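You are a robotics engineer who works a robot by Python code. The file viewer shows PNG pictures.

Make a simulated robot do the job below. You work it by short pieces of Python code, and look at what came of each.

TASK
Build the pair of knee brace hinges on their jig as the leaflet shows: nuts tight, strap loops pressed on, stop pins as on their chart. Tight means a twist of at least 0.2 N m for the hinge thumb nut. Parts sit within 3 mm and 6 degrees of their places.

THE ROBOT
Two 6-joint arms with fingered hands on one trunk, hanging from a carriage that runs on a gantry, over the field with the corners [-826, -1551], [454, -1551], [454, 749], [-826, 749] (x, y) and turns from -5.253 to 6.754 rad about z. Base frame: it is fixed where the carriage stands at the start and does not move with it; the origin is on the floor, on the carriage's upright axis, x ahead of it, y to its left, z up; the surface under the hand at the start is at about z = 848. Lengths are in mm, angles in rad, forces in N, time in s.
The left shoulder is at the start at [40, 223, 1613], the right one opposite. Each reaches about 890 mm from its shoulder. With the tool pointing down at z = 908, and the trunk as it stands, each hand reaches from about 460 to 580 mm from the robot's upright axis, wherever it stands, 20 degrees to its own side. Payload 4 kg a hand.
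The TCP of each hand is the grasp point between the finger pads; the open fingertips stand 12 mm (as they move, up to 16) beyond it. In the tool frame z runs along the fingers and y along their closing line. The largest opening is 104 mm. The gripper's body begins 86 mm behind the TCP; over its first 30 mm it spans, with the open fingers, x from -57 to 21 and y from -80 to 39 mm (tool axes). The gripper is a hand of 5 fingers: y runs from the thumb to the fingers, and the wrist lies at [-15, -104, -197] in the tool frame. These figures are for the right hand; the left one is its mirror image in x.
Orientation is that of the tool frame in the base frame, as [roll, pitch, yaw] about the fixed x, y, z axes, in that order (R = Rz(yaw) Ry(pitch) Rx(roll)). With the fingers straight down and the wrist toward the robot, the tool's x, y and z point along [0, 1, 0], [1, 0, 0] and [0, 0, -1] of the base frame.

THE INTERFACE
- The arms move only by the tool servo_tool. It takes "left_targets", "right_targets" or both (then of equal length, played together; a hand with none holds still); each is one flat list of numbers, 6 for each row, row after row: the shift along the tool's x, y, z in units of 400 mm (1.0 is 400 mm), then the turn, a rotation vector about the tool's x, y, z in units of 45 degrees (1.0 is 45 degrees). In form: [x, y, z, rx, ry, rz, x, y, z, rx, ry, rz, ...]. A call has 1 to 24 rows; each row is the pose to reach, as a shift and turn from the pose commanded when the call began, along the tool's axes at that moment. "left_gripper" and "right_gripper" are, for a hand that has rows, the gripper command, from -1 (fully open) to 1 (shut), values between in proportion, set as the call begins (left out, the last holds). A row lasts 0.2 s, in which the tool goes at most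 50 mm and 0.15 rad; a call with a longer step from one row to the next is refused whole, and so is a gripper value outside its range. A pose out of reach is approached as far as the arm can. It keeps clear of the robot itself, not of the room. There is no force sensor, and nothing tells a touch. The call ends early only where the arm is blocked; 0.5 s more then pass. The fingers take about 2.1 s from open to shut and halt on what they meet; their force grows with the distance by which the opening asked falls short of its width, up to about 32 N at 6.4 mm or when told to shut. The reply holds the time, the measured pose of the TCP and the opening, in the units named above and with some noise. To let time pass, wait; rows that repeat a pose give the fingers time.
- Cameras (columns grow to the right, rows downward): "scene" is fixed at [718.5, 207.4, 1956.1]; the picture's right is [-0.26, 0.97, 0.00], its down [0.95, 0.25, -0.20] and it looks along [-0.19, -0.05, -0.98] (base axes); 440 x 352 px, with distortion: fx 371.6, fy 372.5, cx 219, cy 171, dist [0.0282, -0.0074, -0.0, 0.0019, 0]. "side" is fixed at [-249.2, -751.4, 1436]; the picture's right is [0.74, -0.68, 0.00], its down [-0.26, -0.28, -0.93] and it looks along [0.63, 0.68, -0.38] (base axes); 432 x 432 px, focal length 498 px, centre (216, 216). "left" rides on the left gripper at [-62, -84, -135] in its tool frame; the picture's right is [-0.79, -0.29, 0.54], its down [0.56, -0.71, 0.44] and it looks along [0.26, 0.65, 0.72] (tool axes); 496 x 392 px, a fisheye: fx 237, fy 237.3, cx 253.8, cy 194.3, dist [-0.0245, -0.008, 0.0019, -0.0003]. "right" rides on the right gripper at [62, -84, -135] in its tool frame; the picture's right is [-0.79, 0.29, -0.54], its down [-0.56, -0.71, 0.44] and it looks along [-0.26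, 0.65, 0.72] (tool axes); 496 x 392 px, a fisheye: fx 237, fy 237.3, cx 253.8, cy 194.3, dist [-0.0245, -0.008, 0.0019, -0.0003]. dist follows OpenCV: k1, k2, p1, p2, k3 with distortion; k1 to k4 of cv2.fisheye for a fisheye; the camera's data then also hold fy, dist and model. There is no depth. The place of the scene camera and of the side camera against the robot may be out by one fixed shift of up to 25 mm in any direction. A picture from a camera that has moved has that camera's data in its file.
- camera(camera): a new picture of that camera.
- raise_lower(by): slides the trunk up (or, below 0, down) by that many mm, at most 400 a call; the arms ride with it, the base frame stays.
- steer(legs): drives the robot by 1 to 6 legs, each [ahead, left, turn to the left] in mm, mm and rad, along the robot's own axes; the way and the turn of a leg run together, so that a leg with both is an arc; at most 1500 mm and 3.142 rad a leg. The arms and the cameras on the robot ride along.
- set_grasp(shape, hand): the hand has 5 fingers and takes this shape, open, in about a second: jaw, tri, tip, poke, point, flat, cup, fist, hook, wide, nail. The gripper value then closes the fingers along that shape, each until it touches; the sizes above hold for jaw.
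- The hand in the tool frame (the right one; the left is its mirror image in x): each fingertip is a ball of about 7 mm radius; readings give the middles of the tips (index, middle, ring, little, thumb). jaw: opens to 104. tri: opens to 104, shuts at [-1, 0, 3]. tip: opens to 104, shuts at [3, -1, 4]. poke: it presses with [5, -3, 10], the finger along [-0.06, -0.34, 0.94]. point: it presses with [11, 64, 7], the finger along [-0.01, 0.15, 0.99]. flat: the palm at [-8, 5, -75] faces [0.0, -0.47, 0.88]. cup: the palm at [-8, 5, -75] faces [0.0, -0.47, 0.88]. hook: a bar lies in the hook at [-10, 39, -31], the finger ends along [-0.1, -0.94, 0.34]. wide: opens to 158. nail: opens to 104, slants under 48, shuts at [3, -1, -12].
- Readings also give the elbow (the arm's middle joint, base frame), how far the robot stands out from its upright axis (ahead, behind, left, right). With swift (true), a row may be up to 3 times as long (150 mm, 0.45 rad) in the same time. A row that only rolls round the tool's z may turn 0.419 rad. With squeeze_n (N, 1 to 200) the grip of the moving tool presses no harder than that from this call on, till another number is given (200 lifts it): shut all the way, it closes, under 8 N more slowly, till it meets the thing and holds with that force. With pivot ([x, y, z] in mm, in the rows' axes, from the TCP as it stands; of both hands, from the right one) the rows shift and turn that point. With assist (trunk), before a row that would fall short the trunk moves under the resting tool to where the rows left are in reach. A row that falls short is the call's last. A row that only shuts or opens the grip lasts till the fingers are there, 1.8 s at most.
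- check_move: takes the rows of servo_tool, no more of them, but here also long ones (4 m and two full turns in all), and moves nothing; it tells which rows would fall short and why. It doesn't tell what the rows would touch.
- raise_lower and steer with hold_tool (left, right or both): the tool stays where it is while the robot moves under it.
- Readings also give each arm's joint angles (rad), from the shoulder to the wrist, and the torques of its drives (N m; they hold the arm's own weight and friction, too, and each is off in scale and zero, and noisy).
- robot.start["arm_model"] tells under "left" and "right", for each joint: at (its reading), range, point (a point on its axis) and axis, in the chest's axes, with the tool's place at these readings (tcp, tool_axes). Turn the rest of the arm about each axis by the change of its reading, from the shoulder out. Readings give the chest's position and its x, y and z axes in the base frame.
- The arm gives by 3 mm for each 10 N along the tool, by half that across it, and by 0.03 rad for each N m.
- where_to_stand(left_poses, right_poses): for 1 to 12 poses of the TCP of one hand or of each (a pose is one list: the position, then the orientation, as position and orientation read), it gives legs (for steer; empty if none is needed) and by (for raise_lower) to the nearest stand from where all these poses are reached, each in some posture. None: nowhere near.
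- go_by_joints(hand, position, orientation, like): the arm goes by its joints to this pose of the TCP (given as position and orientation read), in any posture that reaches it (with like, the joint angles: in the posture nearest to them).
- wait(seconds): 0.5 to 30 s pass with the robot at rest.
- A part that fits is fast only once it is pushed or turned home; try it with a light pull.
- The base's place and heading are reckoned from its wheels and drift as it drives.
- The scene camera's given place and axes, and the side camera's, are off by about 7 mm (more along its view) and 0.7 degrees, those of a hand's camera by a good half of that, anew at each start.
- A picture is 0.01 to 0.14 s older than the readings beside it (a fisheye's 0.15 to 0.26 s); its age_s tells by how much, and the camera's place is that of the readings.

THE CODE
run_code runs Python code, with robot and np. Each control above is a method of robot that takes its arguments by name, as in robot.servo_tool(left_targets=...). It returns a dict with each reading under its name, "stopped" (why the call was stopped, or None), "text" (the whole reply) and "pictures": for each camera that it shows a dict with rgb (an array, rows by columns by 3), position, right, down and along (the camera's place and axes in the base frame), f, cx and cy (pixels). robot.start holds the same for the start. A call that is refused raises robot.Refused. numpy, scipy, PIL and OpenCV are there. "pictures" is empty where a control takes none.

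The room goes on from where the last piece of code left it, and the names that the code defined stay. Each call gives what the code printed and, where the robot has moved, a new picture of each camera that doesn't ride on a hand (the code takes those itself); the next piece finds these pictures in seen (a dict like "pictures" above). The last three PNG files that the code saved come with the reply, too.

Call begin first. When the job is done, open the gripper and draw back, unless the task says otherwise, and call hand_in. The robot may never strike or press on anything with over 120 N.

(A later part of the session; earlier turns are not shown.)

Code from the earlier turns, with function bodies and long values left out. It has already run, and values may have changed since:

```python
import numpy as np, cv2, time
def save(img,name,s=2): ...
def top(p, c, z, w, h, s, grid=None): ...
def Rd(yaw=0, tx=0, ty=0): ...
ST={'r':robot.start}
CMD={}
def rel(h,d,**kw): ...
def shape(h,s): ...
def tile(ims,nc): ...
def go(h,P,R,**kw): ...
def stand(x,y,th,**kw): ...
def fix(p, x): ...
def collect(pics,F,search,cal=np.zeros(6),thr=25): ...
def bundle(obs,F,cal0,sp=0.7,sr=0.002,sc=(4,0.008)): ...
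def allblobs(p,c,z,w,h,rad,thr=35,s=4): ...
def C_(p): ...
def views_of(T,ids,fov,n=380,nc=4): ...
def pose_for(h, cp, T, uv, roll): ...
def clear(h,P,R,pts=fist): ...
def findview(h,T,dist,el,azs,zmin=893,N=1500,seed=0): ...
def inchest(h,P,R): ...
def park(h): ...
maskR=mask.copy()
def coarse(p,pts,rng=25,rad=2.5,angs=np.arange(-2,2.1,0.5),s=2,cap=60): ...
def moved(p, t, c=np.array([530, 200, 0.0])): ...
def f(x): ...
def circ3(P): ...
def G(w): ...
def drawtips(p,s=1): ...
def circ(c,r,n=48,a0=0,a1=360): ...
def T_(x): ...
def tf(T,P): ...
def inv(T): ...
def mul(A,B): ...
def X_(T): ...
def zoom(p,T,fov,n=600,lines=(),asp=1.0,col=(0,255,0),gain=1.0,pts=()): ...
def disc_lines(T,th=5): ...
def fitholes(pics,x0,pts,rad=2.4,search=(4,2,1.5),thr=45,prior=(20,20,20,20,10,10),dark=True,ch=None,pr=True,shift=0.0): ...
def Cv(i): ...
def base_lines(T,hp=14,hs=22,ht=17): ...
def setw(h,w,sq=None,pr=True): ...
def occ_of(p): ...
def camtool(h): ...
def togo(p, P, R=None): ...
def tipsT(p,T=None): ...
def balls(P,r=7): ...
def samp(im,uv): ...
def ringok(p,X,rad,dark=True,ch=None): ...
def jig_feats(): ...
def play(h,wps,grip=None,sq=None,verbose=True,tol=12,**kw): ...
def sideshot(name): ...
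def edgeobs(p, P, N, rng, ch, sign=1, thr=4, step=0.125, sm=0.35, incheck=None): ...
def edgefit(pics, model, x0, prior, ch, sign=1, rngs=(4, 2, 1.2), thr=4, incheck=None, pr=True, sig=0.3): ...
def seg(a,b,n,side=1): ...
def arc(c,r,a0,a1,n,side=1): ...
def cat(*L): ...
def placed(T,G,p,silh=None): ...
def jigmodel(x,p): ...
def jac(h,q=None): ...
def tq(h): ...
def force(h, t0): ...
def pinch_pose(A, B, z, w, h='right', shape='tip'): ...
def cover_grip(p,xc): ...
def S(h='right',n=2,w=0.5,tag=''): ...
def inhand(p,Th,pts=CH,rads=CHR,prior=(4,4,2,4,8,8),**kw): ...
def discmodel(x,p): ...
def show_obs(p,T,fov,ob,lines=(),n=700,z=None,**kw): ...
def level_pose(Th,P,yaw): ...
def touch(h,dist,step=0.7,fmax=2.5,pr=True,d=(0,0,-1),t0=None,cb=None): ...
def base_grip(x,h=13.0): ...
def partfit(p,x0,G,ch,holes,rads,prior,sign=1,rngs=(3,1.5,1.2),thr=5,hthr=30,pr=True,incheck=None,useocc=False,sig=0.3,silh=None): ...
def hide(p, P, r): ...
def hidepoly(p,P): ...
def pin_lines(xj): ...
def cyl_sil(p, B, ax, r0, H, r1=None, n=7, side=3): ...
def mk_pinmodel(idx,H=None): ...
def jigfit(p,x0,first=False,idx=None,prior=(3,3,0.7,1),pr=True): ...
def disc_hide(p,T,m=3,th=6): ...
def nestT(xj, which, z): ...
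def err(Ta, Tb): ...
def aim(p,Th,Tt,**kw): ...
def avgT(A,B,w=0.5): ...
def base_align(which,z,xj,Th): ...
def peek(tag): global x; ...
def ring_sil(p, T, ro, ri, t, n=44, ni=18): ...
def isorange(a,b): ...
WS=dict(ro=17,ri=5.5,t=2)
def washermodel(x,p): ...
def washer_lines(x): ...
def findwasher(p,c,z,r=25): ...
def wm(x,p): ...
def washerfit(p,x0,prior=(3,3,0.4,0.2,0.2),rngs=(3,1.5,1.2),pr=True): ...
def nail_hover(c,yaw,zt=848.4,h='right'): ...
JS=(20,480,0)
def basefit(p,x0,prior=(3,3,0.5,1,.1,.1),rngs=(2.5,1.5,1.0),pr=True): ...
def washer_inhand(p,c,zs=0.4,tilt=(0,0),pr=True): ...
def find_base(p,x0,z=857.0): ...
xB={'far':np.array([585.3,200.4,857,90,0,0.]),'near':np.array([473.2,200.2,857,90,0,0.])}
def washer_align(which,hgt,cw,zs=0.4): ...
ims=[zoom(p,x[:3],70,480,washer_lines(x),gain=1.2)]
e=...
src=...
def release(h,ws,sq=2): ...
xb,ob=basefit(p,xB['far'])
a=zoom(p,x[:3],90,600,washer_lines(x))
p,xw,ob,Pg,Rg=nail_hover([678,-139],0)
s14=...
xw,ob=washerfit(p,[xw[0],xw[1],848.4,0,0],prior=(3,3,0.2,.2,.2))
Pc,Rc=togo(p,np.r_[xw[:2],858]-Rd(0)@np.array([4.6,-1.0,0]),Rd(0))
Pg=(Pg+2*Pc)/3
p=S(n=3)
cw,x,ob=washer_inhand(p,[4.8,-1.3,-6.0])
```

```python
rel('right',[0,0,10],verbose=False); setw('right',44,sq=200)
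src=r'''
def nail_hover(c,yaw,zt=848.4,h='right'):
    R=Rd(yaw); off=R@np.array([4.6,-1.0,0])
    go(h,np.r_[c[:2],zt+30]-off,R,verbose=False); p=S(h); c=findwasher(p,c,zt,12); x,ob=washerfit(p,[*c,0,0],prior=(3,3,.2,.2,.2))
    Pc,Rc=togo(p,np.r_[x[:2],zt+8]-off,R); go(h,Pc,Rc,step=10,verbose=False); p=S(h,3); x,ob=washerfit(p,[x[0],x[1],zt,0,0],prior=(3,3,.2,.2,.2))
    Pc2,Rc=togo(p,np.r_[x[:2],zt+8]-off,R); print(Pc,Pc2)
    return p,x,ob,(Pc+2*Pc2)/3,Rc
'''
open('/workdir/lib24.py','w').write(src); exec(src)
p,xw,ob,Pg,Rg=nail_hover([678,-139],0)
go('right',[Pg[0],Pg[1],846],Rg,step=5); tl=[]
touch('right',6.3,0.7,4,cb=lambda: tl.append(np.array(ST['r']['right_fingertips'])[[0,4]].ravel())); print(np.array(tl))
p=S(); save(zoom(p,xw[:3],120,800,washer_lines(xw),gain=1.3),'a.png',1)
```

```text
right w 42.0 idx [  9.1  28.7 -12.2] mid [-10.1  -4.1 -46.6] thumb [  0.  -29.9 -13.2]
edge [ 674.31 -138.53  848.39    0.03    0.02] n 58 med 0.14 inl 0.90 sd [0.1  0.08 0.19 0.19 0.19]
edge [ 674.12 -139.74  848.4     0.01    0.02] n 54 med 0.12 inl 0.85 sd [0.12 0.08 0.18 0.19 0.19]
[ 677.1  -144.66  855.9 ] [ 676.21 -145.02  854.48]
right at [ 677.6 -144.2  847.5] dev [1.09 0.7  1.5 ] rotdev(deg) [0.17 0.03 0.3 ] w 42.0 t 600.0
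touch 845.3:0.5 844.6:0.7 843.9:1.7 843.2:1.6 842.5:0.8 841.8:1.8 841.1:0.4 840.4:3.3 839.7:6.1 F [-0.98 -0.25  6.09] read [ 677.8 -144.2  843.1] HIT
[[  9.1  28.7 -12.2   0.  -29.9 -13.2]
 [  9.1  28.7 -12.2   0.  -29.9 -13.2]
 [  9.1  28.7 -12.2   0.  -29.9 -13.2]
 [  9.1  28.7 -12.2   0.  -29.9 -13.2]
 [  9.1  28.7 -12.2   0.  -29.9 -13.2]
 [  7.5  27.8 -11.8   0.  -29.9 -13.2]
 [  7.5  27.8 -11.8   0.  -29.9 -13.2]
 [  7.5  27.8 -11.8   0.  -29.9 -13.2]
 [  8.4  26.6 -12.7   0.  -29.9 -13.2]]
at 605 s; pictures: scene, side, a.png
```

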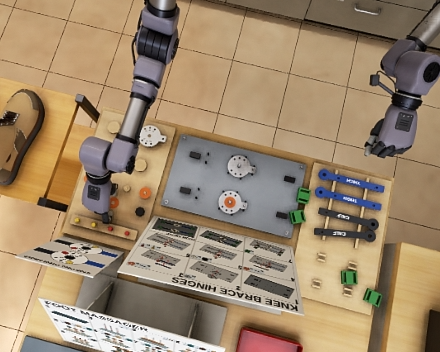

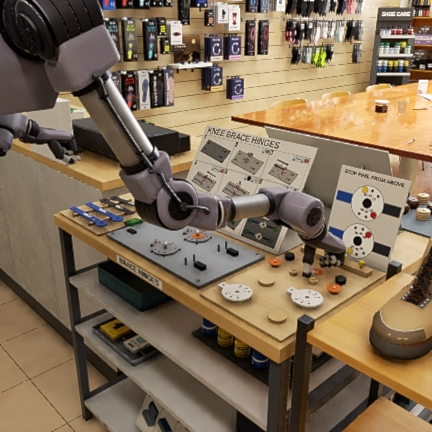

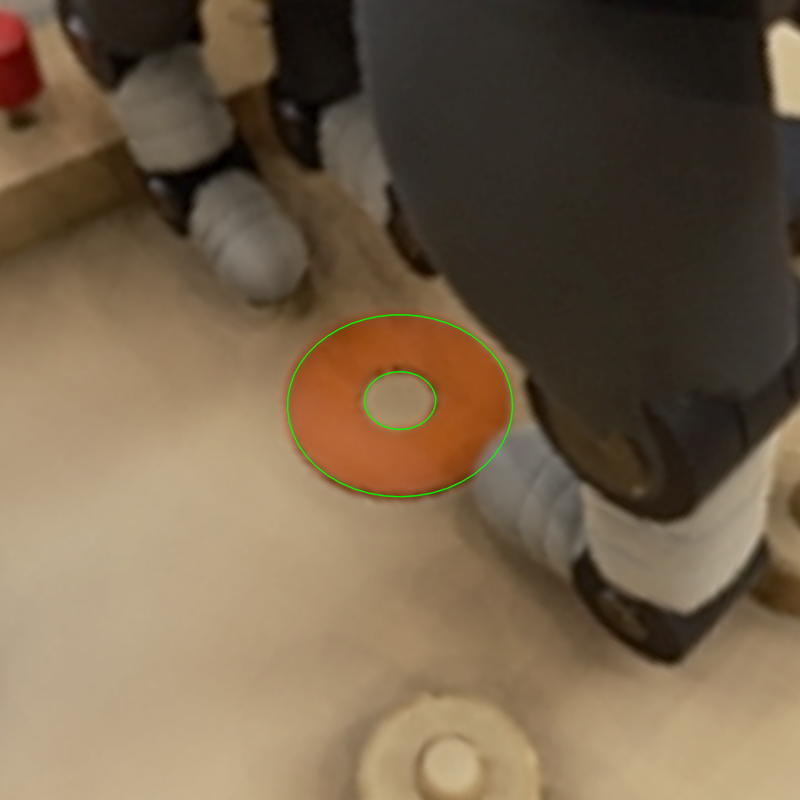

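```python
go('right',[Pg[0],Pg[1],840.2],Rd(0,-1.5)); print(ST['r']['right_fingertips'])
setw('right',0,sq=5); rel('right',[0,0,18],step=8); p=S(n=3); print(p['tips'][[0,4]])
cw,x,ob=washer_inhand(p,[4.8,-1.3,-6.0]); print(cw)
save(show_obs(p,x[:3],90,ob,washer_lines(x),600,gain=1.2),'a.png',1)
```

```text
right at [ 677.4 -144.3  843.5] dev [0.89 0.6  3.3 ] rotdev(deg) [ 0.   -0.08  0.24] w 42.1 t 605.5
[[9.4, 27.8, -12.5], [-10.1, -4.1, -46.6], [-26.2, -6.7, -55.7], [-42.3, -9.9, -62.2], [0.5, -28.9, -13.4]]
right w 25.7 idx [  7.5  17.1 -11.3] mid [-10.1  -4.1 -46.6] thumb [ -0.3 -23.3 -12.5]
right at [ 675.8 -144.2  858.2] dev [-0.71  0.7   0.  ] rotdev(deg) [-0.06  0.26  0.18] w 25.3 t 607.8
[[  7.8  18.8 -12.3]
 [  0.3 -22.2 -13.1]]
edge [ 674.46 -139.61  865.4    -0.38   -1.42] n 43 med 0.20 inl 0.88 sd [0.25 0.15 0.37 0.83 0.67]
[ 4.81 -1.55 -6.19]
at 608 s; pictures: scene, side, a.png
```

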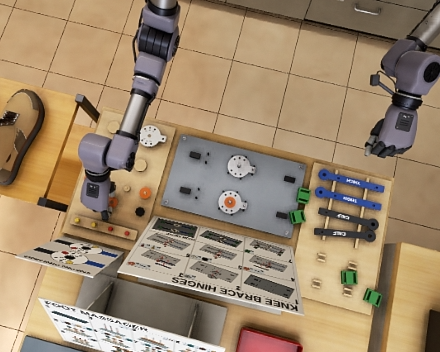

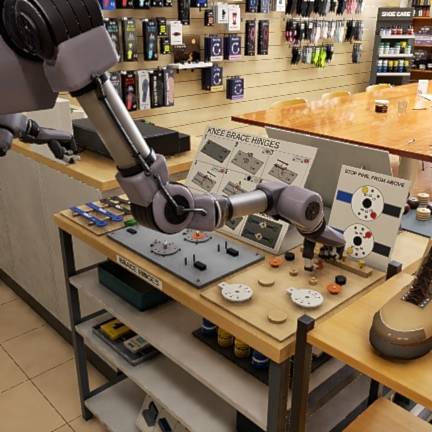

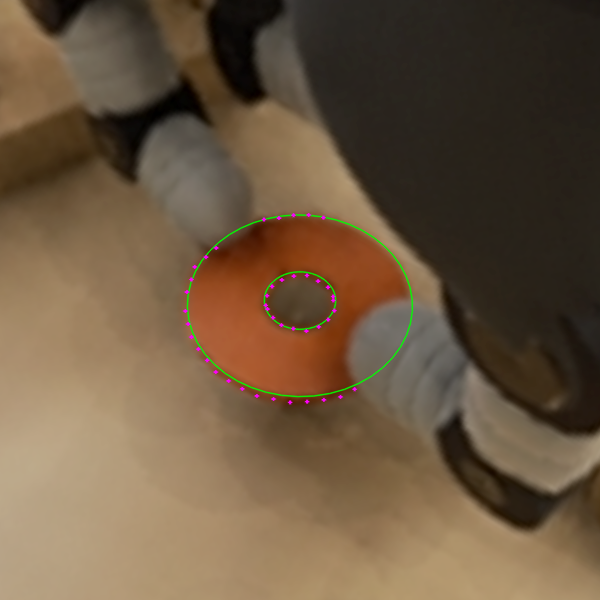

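```python
go('right',[672,-144,905],Rd(0),step=10,verbose=False); go('right',[560,-120,915],Rd(0),step=20,verbose=False)
stand(*JS); go('right',[465,160,900],Rd(0),step=20)
p=S(); hide(p,tf(p['T'],cw),20); xB['near'],ob=find_base(p,xB['near'])
c=xB['near'][:3]+[0,0,28]-Rd(0)@cw; Pc,Rc=togo(p,c,Rd(0)); go('right',[Pc[0],Pc[1],900],Rc,step=15,verbose=False); go('right',Pc,Rc,step=8)
p,cw,e,ob,x=washer_align('near',28,cw)
cw=tf(inv(p['T']),x[:3]); e=x[:3]-xB['near'][:3]
rel('right',[-e[0],-e[1],19-e[2]],step=4,verbose=False)
p,cw,e,ob,x=washer_align('near',19,cw); ims=[zoom(p,x[:3],70,480,washer_lines(x),gain=1.2)]
rel('right',[-e[0],-e[1],0],verbose=False)
for hgt in [14,10,5]:
    rel('right',[0,0,hgt-e[2]],step=1.5,verbose=False)
    p,cw,e,ob,x=washer_align('near',hgt,cw,0.7); ims.append(zoom(p,x[:3],70,480,washer_lines(x),gain=1.2))
    if abs(x[3])+abs(x[4])>8 or e[2]>hgt+2: break
save(tile(ims,2),'a.png',1)
```

```text
drive None [19.4, 484.1, -0.003] [17.9, 485.2, 1422.5]
right at [464.1 159.7 899. ] dev [-0.9 -0.3 -1. ] rotdev(deg) [ 0.   -0.03  0.3 ] w 25.2 t 615.2
part [472.4  200.56 857.68  89.78  -0.01  -0.08] edges 149 inl 0.96 holes [] hres 0.00 sd [0.08 0.04 0.17 0.1  0.09 0.09]
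right at [474.  193.8 881.1] dev [-1.08 -1.18  0.42] rotdev(deg) [ 0.23 -0.03 -0.05] w 25.2 t 617.8
edge [473.06 200.93 886.63   0.31   0.54] n 42 med 0.19 inl 0.76 sd [0.24 0.14 0.37 0.81 0.69]
part [473.28 200.2  857.53  89.73   0.02  -0.12] edges 94 inl 0.87 holes [] hres 0.00 sd [0.1  0.07 0.23 0.11 0.1  0.1 ]
washer over base [-0.32  0.66 29.08] in hand [ 4.94 -1.36 -6.23]
edge [474.54 199.7  875.68   0.34   2.05] n 42 med 0.17 inl 0.71 sd [0.24 0.14 0.37 0.77 0.67]
part [474.46 200.22 857.19  89.92   0.02  -0.15] edges 91 inl 0.90 holes [] hres 0.00 sd [0.1  0.06 0.21 0.11 0.1  0.09]
washer over base [ 0.2  -0.51 18.53] in hand [ 4.92 -1.59 -6.15]
edge [472.45 200.59 872.1    0.09   2.29] n 39 med 0.24 inl 0.74 sd [0.37 0.2  0.58 0.79 0.73]
part [472.57 200.13 857.33  89.83   0.03  -0.2 ] edges 92 inl 0.89 holes [] hres 0.00 sd [0.1  0.06 0.2  0.11 0.1  0.09]
washer over base [-0.17  0.48 14.85] in hand [ 4.9  -1.39 -6.02]
edge [472.34 199.85 867.32   0.35   1.28] n 27 med 0.16 inl 0.89 sd [0.37 0.2  0.59 0.92 0.73]
part [472.74 199.32 857.13  89.78   0.04  -0.24] edges 87 inl 0.91 holes [] hres 0.00 sd [0.11 0.06 0.19 0.11 0.1  0.09]
washer over base [-0.42  0.49 10.13] in hand [ 5.01 -1.39 -6.24]
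edge [474.01 199.55 861.74   0.75   1.47] n 21 med 0.07 inl 1.00 sd [0.42 0.21 0.65 0.84 0.73]
part [473.96 199.57 856.84  89.92   0.02  -0.27] edges 85 inl 0.93 holes [] hres 0.00 sd [0.12 0.06 0.21 0.11 0.09 0.09]
washer over base [-0.04 -0.02  4.94] in hand [ 4.97 -1.22 -6.08]
at 625 s; pictures: scene, side, a.png
```

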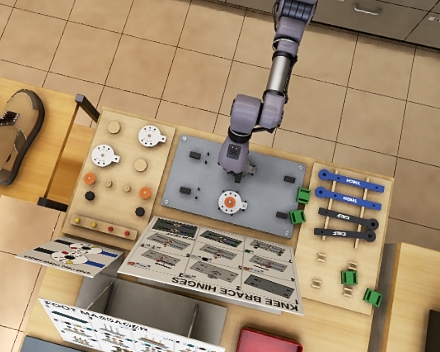

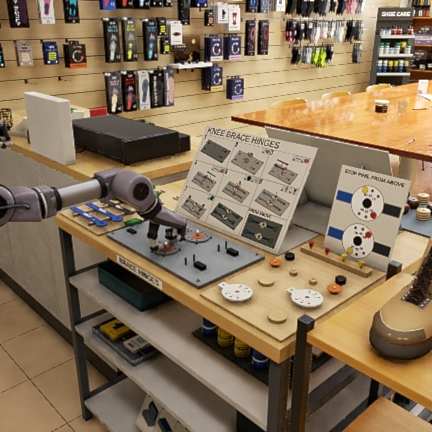

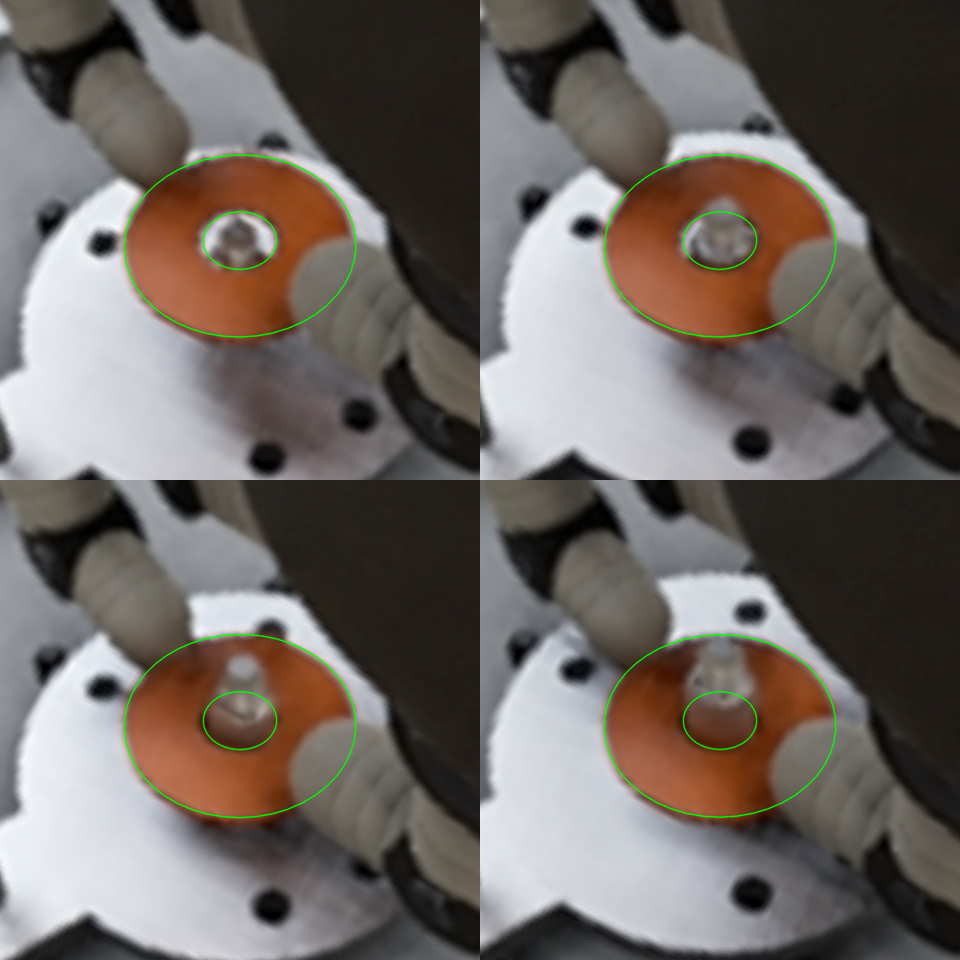

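```python
rel('right',[0,0,-2.6],step=1.2); release('right',[34,44]); rel('right',[0,0,35],step=8,verbose=False)
go('right',[520,140,925],Rd(0),verbose=False); p=S(n=3); save(zoom(p,[530,205,858],200,800),'a.png',1)
park('right')
stand(60,130,0); shape('left','tri'); setw('left',70,sq=200)
go('left',[480,470,1000],Rd(0),verbose=False)
PL=[]
for P,R in [([545,440,925],Rd(0)),([600,450,915],Rd(10,10,0)),([520,470,915],Rd(-20,5,0)),([560,390,930],Rd(-60,0,0)),([540,480,925],Rd(30,0,0))]:
    try: go('left',P,R,verbose=False); PL.append(S('left',3))
    except RuntimeError as e: print(e)
save(tile([zoom(q,[545,400,858],150,500) for q in PL],3),'b.png',1)
save(top(PL[0],[545,400],864,130,150,6,10),'c.png',1)
```

```text
right at [474.8 194.1 853.9] dev [-0.31 -0.67  0.43] rotdev(deg) [ 0.23 -0.03 -0.05] w 25.2 t 625.7
right at [ 314.4  156.7 1028.7] dev [-2.41  2.    1.2 ] rotdev(deg) [ 0.29 -0.15 -0.05] w 42.2 t 635.3
drive None [59.0, 125.3, -0.0] [62.4, 124.0, 1422.9]
left tri 95.7 [[-9.8, 54.4, 4.1], [9.5, 55.1, 4.1], [26.5, -7.0, -56.6], [42.2, -10.1, -61.7], [-3.6, -55.4, 3.0]]
left w 71.2 idx [-9.4 41.5  4.5] mid [ 9.6 43.9  3.5] thumb [ -0.1 -42.8   3.4]
at 653 s; pictures: scene, side, a.png, b.png, c.png
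```

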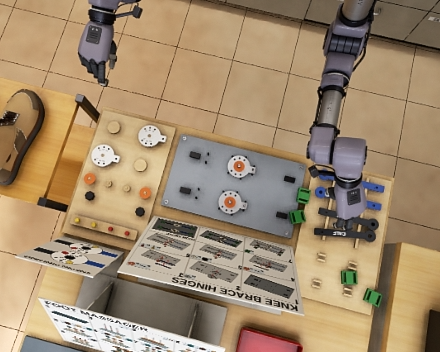

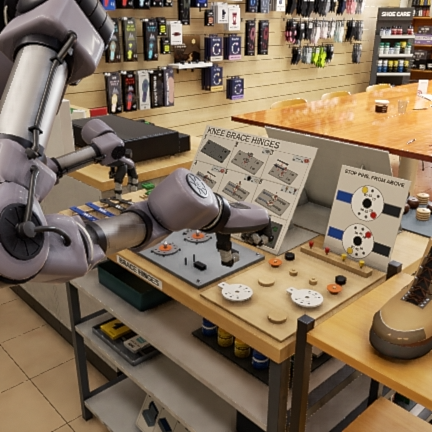

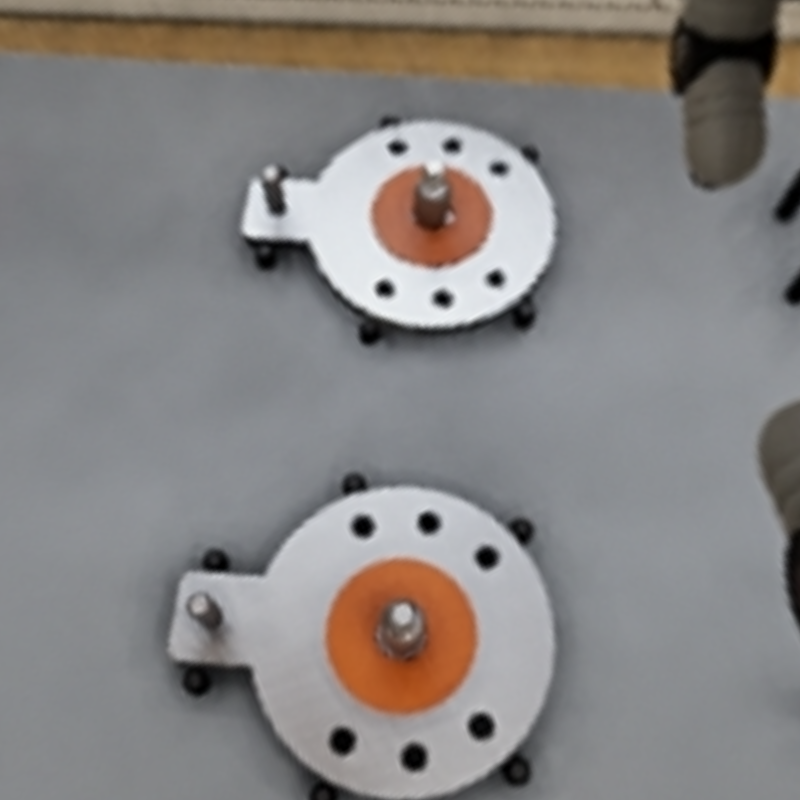

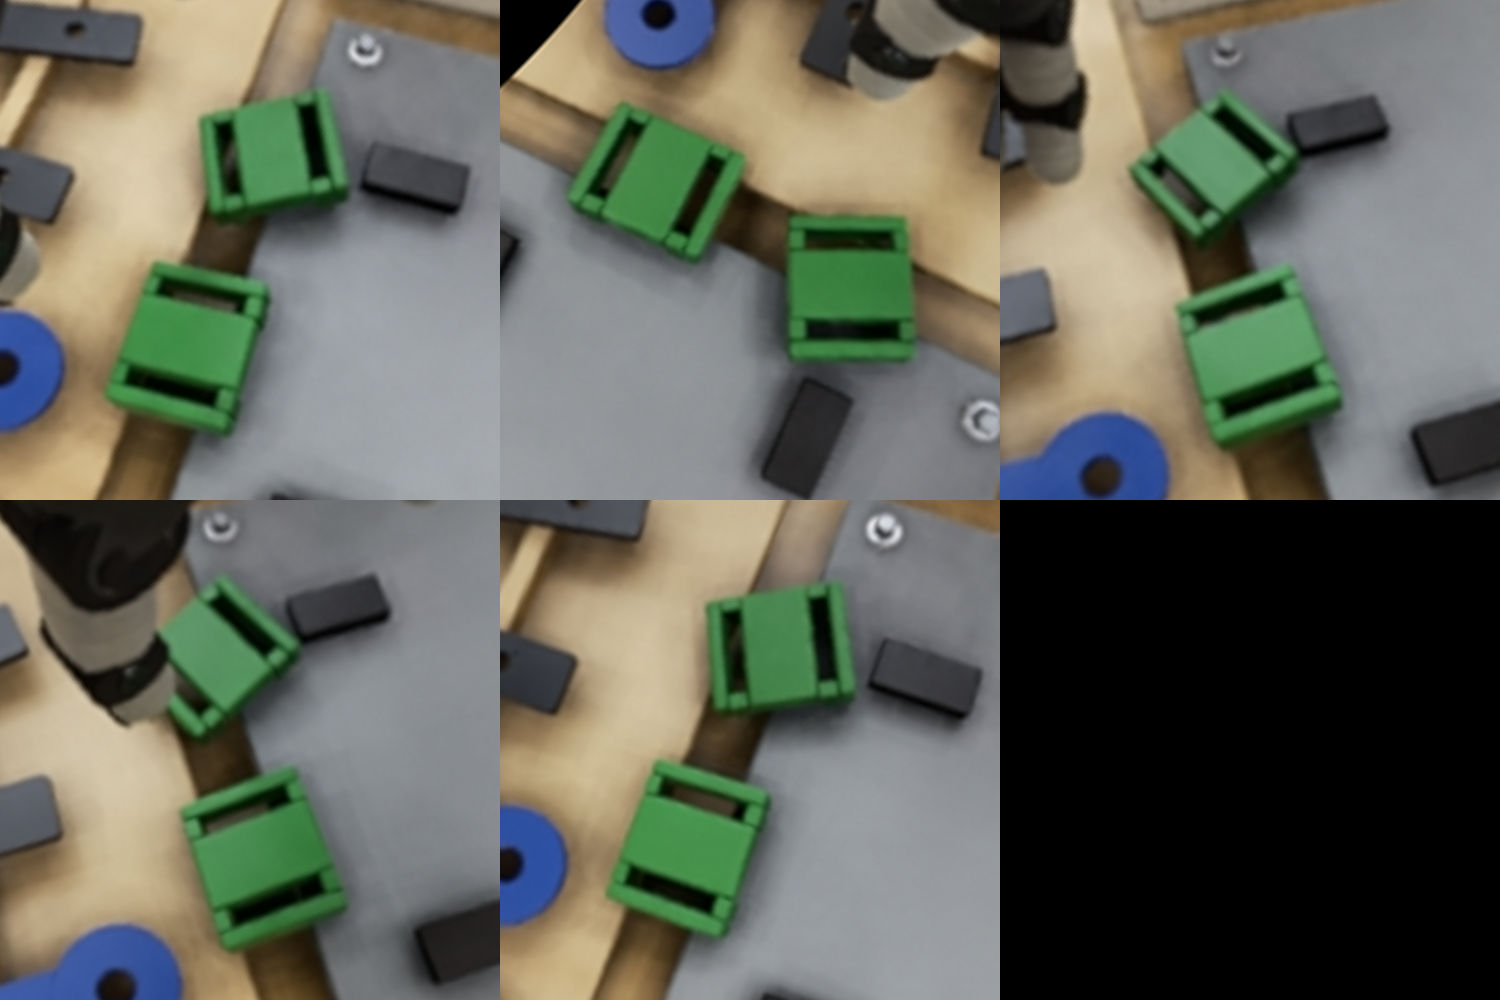

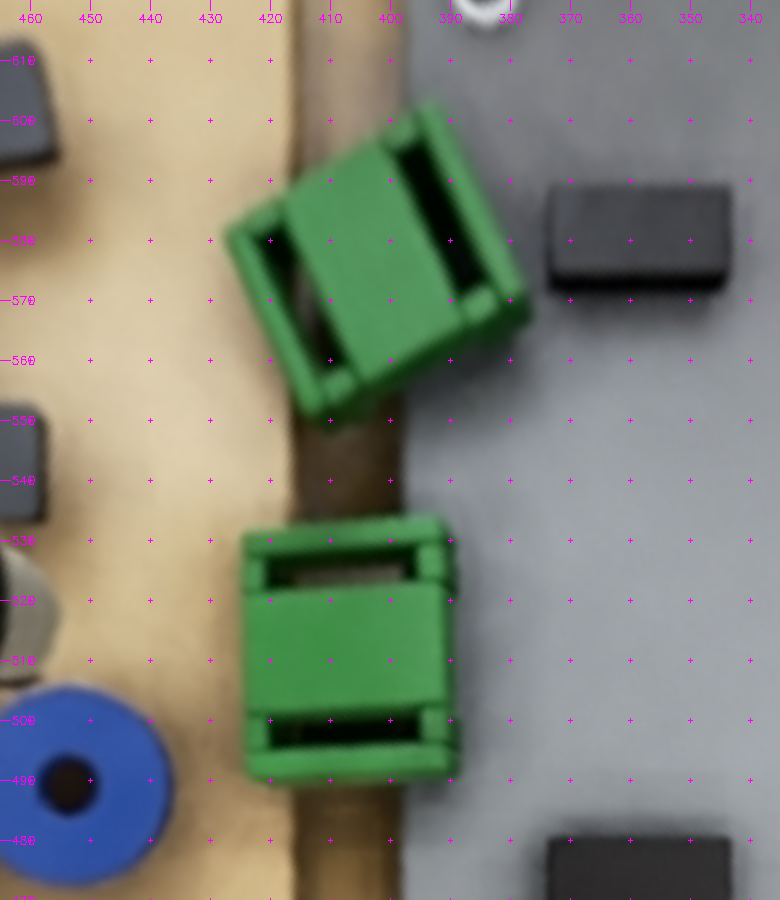

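```python
src=r'''
GRN=[-0.5,1,-0.5]
LP=dict(L=34.,W=42.,H=12.,s0=10.5,s1=16.5,sl=13.)
def loop_geom(p,T,L,W,H,s0,s1,sl):
    # frame: x along the bar, y across, origin in the middle of the top face
    c=tf(inv(T),p['position']); a,b=L/2,W/2; G=[]
    for sy in (1,-1):
        z=-H if c[1]*sy>b else 0; G.append(seg([-a+2,sy*b,z],[a-2,sy*b,z],14,-sy))
        G.append(seg([-sl+2,sy*s0,0],[sl-2,sy*s0,0],9,-sy)); G.append(seg([-sl+2,sy*s1,0],[sl-2,sy*s1,0],9,sy))
    for sx in (1,-1):
        if c[0]*sx>a:
            for sy in (1,-1): G.append(seg([sx*a,min(sy*12.5,sy*(b-2)),-H],[sx*a,max(sy*12.5,sy*(b-2)),-H],5,sx))
        else: G.append(seg([sx*a,-b+2,0],[sx*a,b-2,0],16,sx))
        for sy in (1,-1): G.append(seg([sx*sl,sy*(s0+s1)/2-0.7,0],[sx*sl,sy*(s0+s1)/2+0.7,0],2,-sx))
    return cat(*G)
def loop_lines(T,top=False):
    a,b,H=LP['L']/2,LP['W']/2,LP['H']; r=lambda a,b0,b1,z:np.array([[a,b0,z],[a,b1,z],[-a,b1,z],[-a,b0,z],[a,b0,z]],float)
    L=[r(a,-b,b,0),r(LP['sl'],LP['s0'],LP['s1'],0),r(LP['sl'],-LP['s0'],-LP['s1'],0)]+([] if top else [r(a,-b,b,-H)])
    return [tf(T,l) for l in L]
def loopmodel(x0):
    def m(x,p):
        G=loop_geom(p,T_(x0),*(x[6:] if len(x)>6 else LP.values())); return placed(T_(x[:6]),G,p)
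    return m
def loopfit(ps,x0,prior=(4,4,3,6,8,8),rngs=(3,2,1.2,1.0),pr=True):
    return edgefit(ps,loopmodel(np.array(x0,float)),x0,prior,GRN,1,rngs=rngs,thr=3,pr=pr,sig=0.4)
'''
open('/workdir/lib27.py','w').write(src); exec(src)
XL={}
for k,x0 in [('A',[512,407,862,92,-6,0]),('B',[577,402,862,29,-7,3])]:
    x,ob=loopfit(PL,x0); x,ob=loopfit(PL,x)
    xx,ob=edgefit(PL,loopmodel(x),[*x,*LP.values()],[2,2,2,2,3,3,2,2,3,1,1,1],GRN,1,rngs=(2,1.2),thr=3,sig=0.5); XL[k]=xx
for i,k in enumerate(LP): LP[k]=(XL['A'][6+i]+XL['B'][6+i])/2
print(LP)
save(tile([zoom(q,XL[k][:3],70,370,loop_lines(T_(XL[k][:6])),col=(255,0,255)) for k in 'AB' for q in PL[:4]],4),'a.png',1)
```

```text
edge [511.89 407.88 864.64  91.14 -10.12   0.37] n 478 med 0.36 inl 0.64 sd [0.04 0.05 0.11 0.14 0.51 0.38]
edge [511.88 407.9  864.63  91.16 -10.32   0.44] n 479 med 0.37 inl 0.63 sd [0.04 0.05 0.11 0.14 0.5  0.37]
edge [511.85 407.72 864.68  91.02 -11.91  -0.17  35.    41.84   5.74  10.54  16.14  13.1 ] n 493 med 0.34 inl 0.65 sd [0.04 0.06 0.16 0.16 0.72 0.47 0.16 0.13 0.49 0.06 0.07 0.1 ]
edge [576.33 402.84 864.92  24.83  -9.6   -5.28] n 421 med 0.38 inl 0.62 sd [0.08 0.05 0.14 0.18 0.42 0.5 ]
edge [576.31 402.91 864.8   24.32 -10.73  -6.66] n 416 med 0.38 inl 0.64 sd [0.08 0.04 0.15 0.18 0.39 0.5 ]
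edge [576.11 402.78 864.45  24.55  -9.78  -5.26  35.27  41.98   8.63  10.77  16.31  12.8 ] n 448 med 0.39 inl 0.61 sd [0.11 0.06 0.2  0.21 0.5  0.67 0.2  0.13 0.48 0.07 0.08 0.12]
{'L': np.float64(35.135591107691894), 'W': np.float64(41.90557290024731), 'H': np.float64(7.185044557706877), 's0': np.float64(10.656182805724406), 's1': np.float64(16.226064499802987), 'sl': np.float64(12.948236526284099)}
at 653 s; pictures: a.png
```

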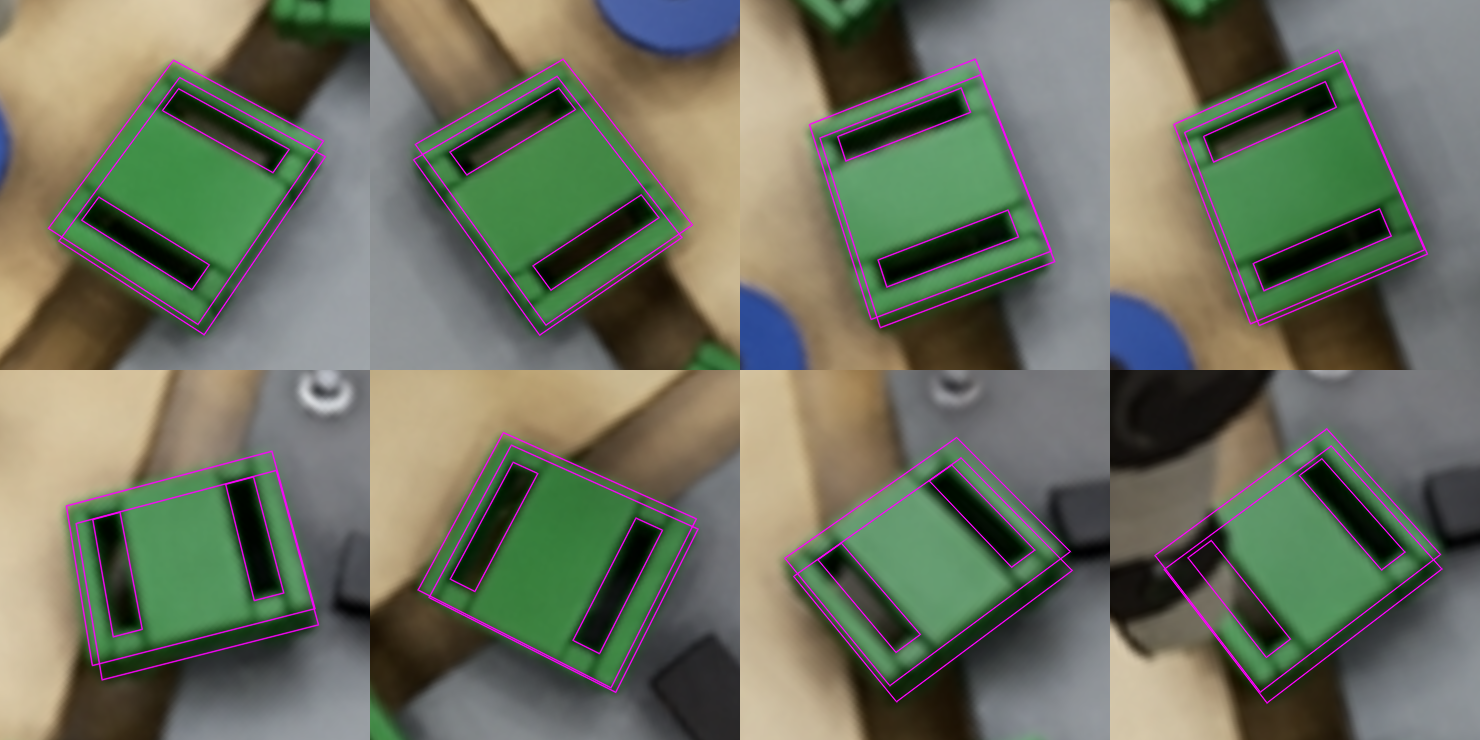

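```python
q=Cv(22); q['occ']=1-maskR; q['occ'][:]=0; LP.update(L=35.5,W=42,H=12.5)
ims=[]
for k in 'AB':
    x0=XL[k][:6].copy(); x0[:2]+=[0,1.3]
    x,ob=edgefit([q],loopmodel(x0),[*x0,*LP.values()],[2,2,1,2,2,2,.3,.3,3,.2,.2,.2],GRN,1,rngs=(2.5,1.5,1.2),thr=2,sig=0.5)
    T=T_(x[:6]); sx=np.sign(tf(inv(T),q['position'])[0]); a=sx*x[6]/2
    L=[tf(T,np.array([[a,-21,-z],[a,21,-z]],float)) for z in (0,4,8,12,16)]
    ims.append(zoom(q,x[:3]-[0,0,6],64,740,loop_lines(T,True)+L,col=(255,0,255),gain=1.7,asp=0.75))
    ims.append(zoom(q,x[:3]-[0,0,6],64,740,gain=2.0,asp=0.75))
save(tile(ims,2),'a.png',1)
```

```text
edge [511.91 408.18 863.43  90.73 -10.31  -0.4   35.5   41.69  11.91  10.63  16.44  12.95] n 53 med 0.22 inl 0.83 sd [0.22 1.39 0.59 0.76 1.04 0.51 0.3  0.26 0.76 0.12 0.15 0.2 ]
edge [576.49 402.77 864.03  24.43  -8.72  -4.69  35.56  41.99  11.07  10.49  16.35  12.89] n 92 med 0.20 inl 0.86 sd [0.67 0.93 0.54 0.55 0.31 0.38 0.28 0.26 0.26 0.14 0.15 0.18]
at 653 s; pictures: a.png
```

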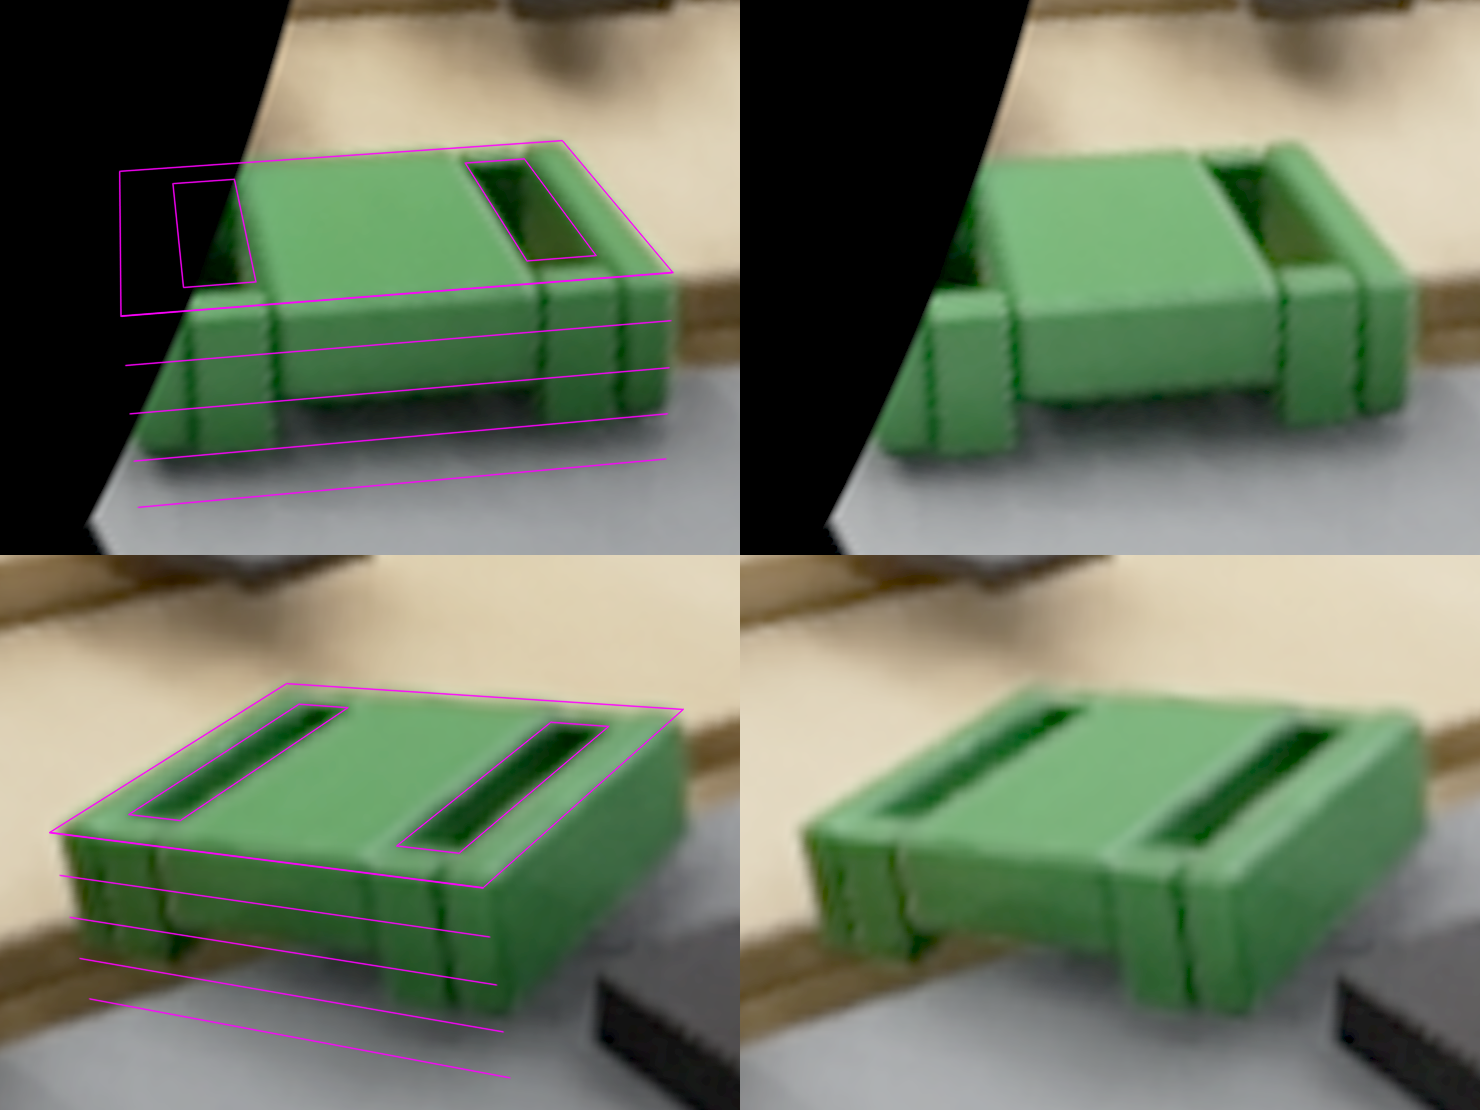

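```python
LP.update(L=35.6,W=42,H=11.7,s0=10.55,s1=16.35,sl=12.9)
PLT=[Cv(i) for i in range(36,42)]
save(tile([top(PLT[i],[725,605],860,150,110,5,10) for i in (1,5)],2),'a.png',1)
x,ob=loopfit([PLT[i] for i in (0,1,4,5)],[706,579,861,12,0,0],prior=(5,5,4,8,10,10),rngs=(5,3,2,1.2)); x,ob=loopfit([PLT[i] for i in (0,1,4,5)],x); XL['C']=x
save(tile([zoom(PLT[i],x[:3],80,500,loop_lines(T_(x)),col=(255,0,255),gain=1.3) for i in (1,4,5)],3),'b.png',1)
save(zoom(q,[700,500,852],200,1200,gain=1.4,asp=0.5),'c.png',1)
```

```text
edge [708.09 580.56 861.64  12.64  -1.47   1.81] n 249 med 0.33 inl 0.68 sd [0.24 0.06 0.3  0.32 0.61 0.6 ]
edge [707.89 580.5  861.81  12.69  -0.5    1.49] n 240 med 0.28 inl 0.77 sd [0.24 0.06 0.29 0.31 0.6  0.6 ]
at 653 s; pictures: a.png, b.png, c.png
```

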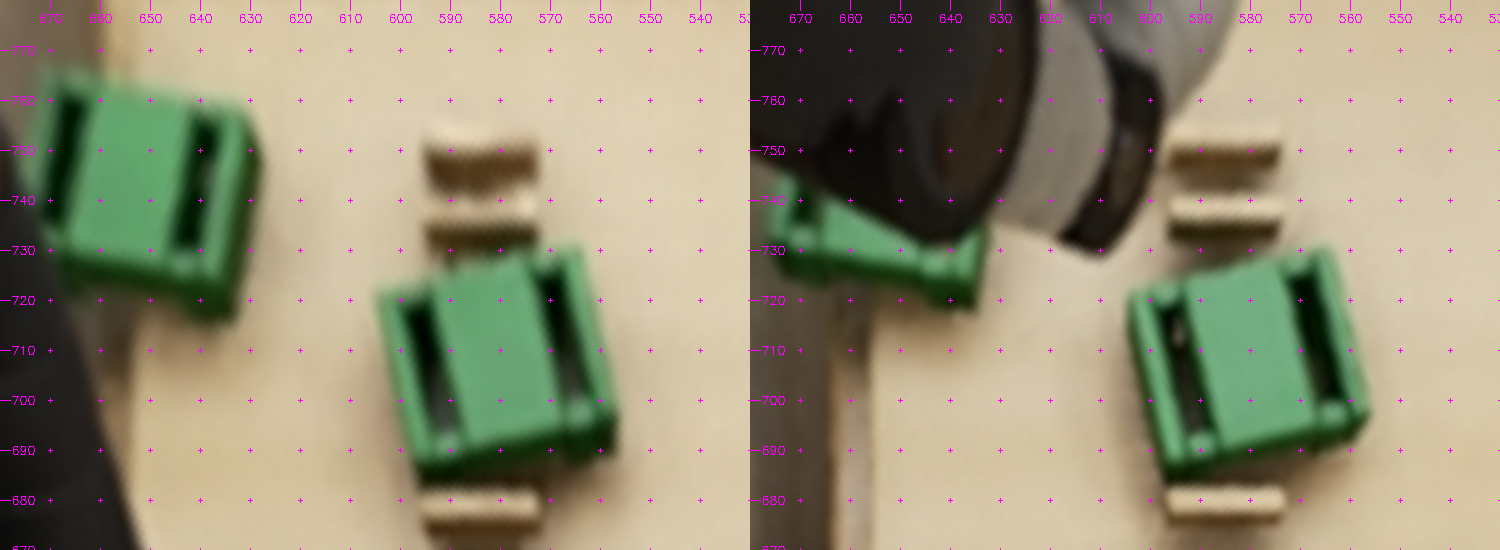

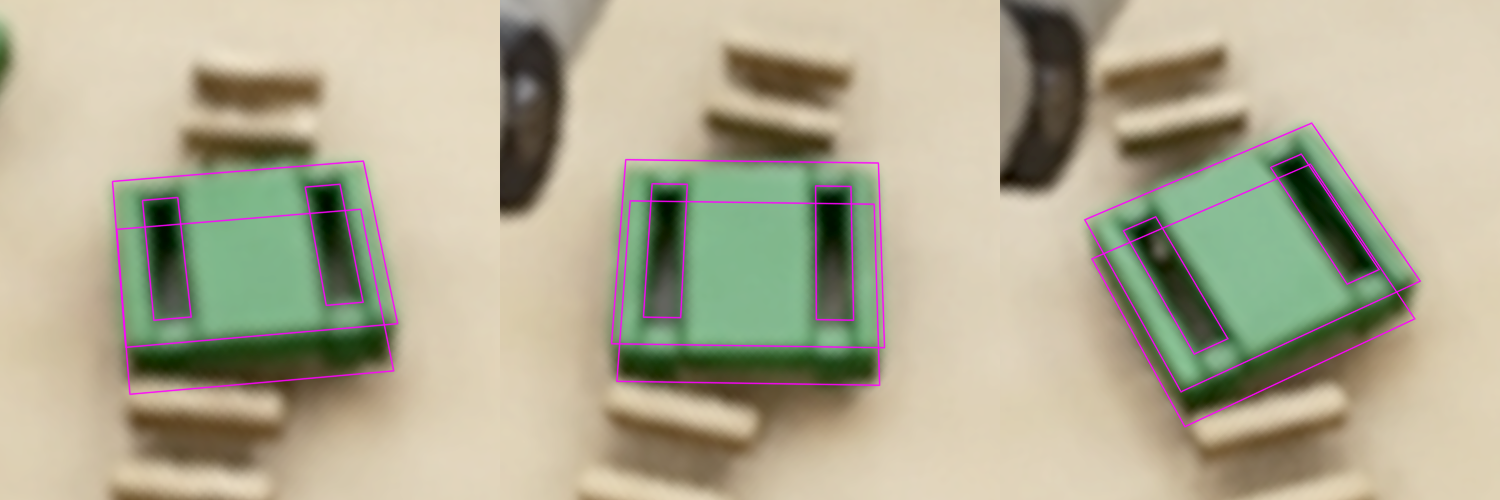

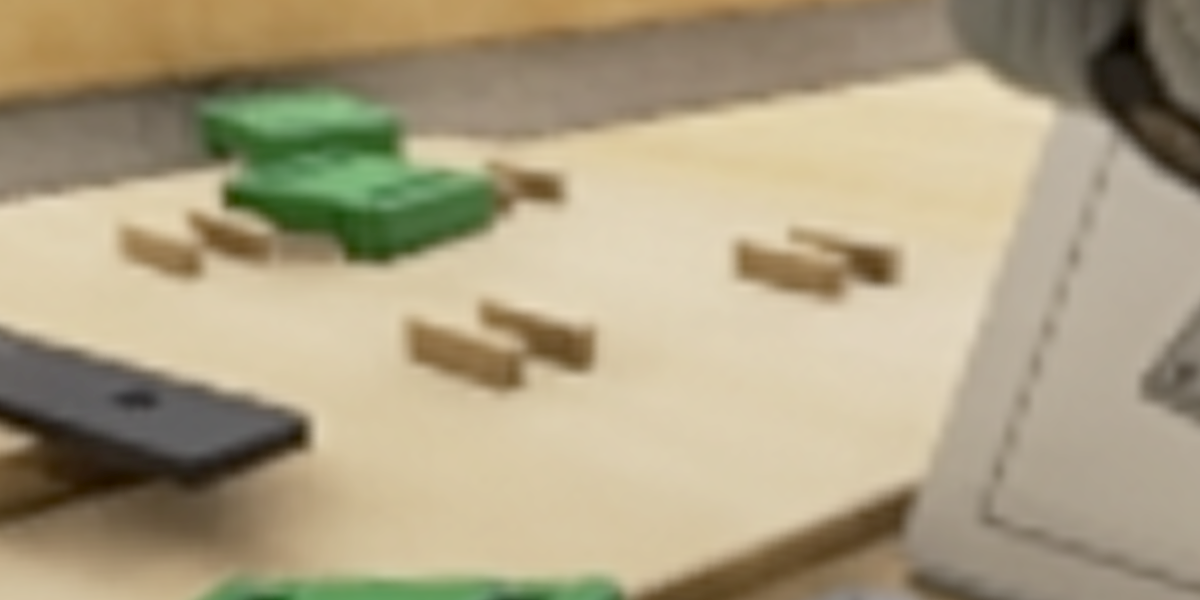

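```python
src=r'''
def grasp_pose(T,ang,depth,h,off=(0,0),tx=-1.6,xc=-0.6):
    # hand over a part with pose T (top face), closing along the part's direction ang (deg); ball centres depth below the top
    sg=1 if h=='right' else -1; R=T[1]@Rd(ang,tx); return tf(T,[off[0],off[1],-depth])-R@np.array([xc*sg,0,3.4]),R
def togoR(p,P,R):
    c=p['cmd']; return c[0]+(np.asarray(P,float)-p['T'][0]),R
'''
open('/workdir/lib28.py','w').write(src); exec(src)
setw('left',50); xl=XL['B'][:6].copy(); xl[4:]=[-9.5,-5.2]
P,R=grasp_pose(T_(xl),0,4.2,'left'); go('left',P-R[:,2]*45,R,verbose=False); p1=S('left',3); x,ob=loopfit([p1],xl,prior=(3,3,.5,2,1,1))
P,R=grasp_pose(T_(x),0,4.2,'left'); Pc,Rc=togo(p1,P,R); go('left',Pc-R[:,2]*20,R,step=10); p=S('left',3); x,ob=loopfit([p],xl,prior=(3,3,.5,2,1,1)); xl=x
P,R=grasp_pose(T_(x),0,4.2,'left'); Pc2,Rc=togo(p,P,R); print(Pc,Pc2)
save(zoom(p,x[:3],120,800,loop_lines(T_(x))+balls(tipsT(p)[[0,1,4]]+R[:,2]*20),col=(255,0,255),gain=1.2),'a.png',1)
```

```text
left w 47.9 idx [-7.9 31.8  3.1] mid [ 9.9 31.7  3.3] thumb [  0.4 -32.3   2.8]
edge [576.74 402.17 863.79  24.46  -9.11  -4.26] n 76 med 0.32 inl 0.67 sd [0.22 0.18 0.45 0.39 0.54 0.71]
left at [574.1 403.6 883.4] dev [-1.41 -0.14  0.16] rotdev(deg) [ 0.04 -0.16 -0.12] w 48.1 t 657.9
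edge [577.03 402.14 863.55  24.99  -9.16  -4.38] n 78 med 0.30 inl 0.76 sd [0.21 0.18 0.4  0.34 0.45 0.65]
[577.5  400.81 863.56] [577.9  401.63 862.99]
at 658 s; pictures: scene, side, a.png
```

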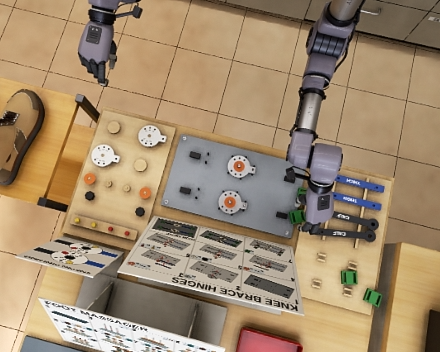

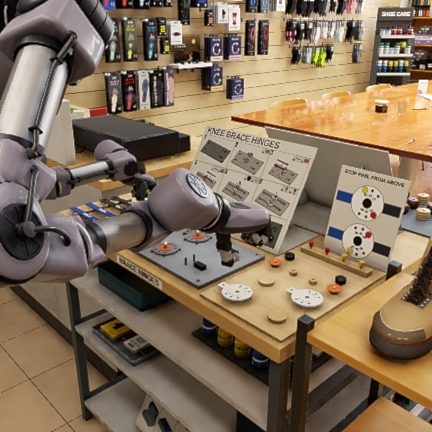

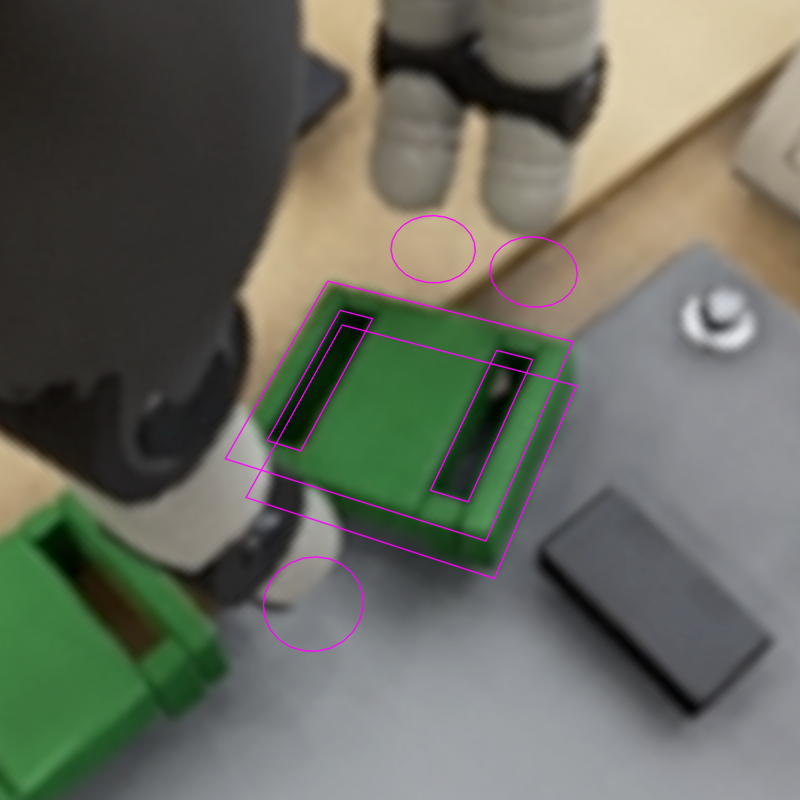

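```python
Pg=(Pc+2*Pc2)/3; Rg=R
go('left',Pg-Rg[:,2]*4,Rg,step=6,verbose=False); touch('left',4,1,2.5,d=Rg[:,2])
p=S('left'); x,ob=loopfit([p],xl,prior=(2,2,.5,2,1,1)); Th=mul(inv(p['T']),T_(x)); print(Th[0])
setw('left',0,sq=8); rel('left',[0,0,8],step=3,verbose=False); rel('left',[0,0,25],step=8)
p=S('left',3); x,ob=loopfit([p],X_(mul(p['T'],Th)),prior=(3,3,1,4,6,6)); Th=mul(inv(p['T']),T_(x)); print(Th[0],p['tips'][[0,1,4]])
save(zoom(p,x[:3],100,700,loop_lines(T_(x)),col=(255,0,255),gain=1.3),'a.png',1)
```

```text
touch 866.1:-1.0 865.1:0.7 864.2:3.6 863.2:5.5 F [-2.46 -0.03  5.32] read [578.8 401.9 864.5] HIT
edge [578.72 403.23 862.82  25.24  -8.74  -4.12] n 77 med 0.26 inl 0.77 sd [0.2  0.17 0.35 0.31 0.4  0.68]
[1.59 0.55 2.01]
left w 29.1 idx [-7.4 19.2  4.5] mid [ 9.4 17.9  4.3] thumb [  0.2 -28.5   3.2]
left at [577.6 401.6 895.7] dev [-0.17  0.24 -0.48] rotdev(deg) [ 0.03 -0.04 -0.21] w 29.6 t 665.6
edge [573.99 401.94 894.31  27.23  -8.69   0.4 ] n 44 med 0.14 inl 0.89 sd [0.24 0.22 0.59 0.32 0.57 1.49]
[ 1.83 -2.83  2.12] [[ -7.4  19.2   4.5]
 [  9.8  19.    4.5]
 [  0.2 -28.5   3.2]]
at 666 s; pictures: scene, side, a.png
```

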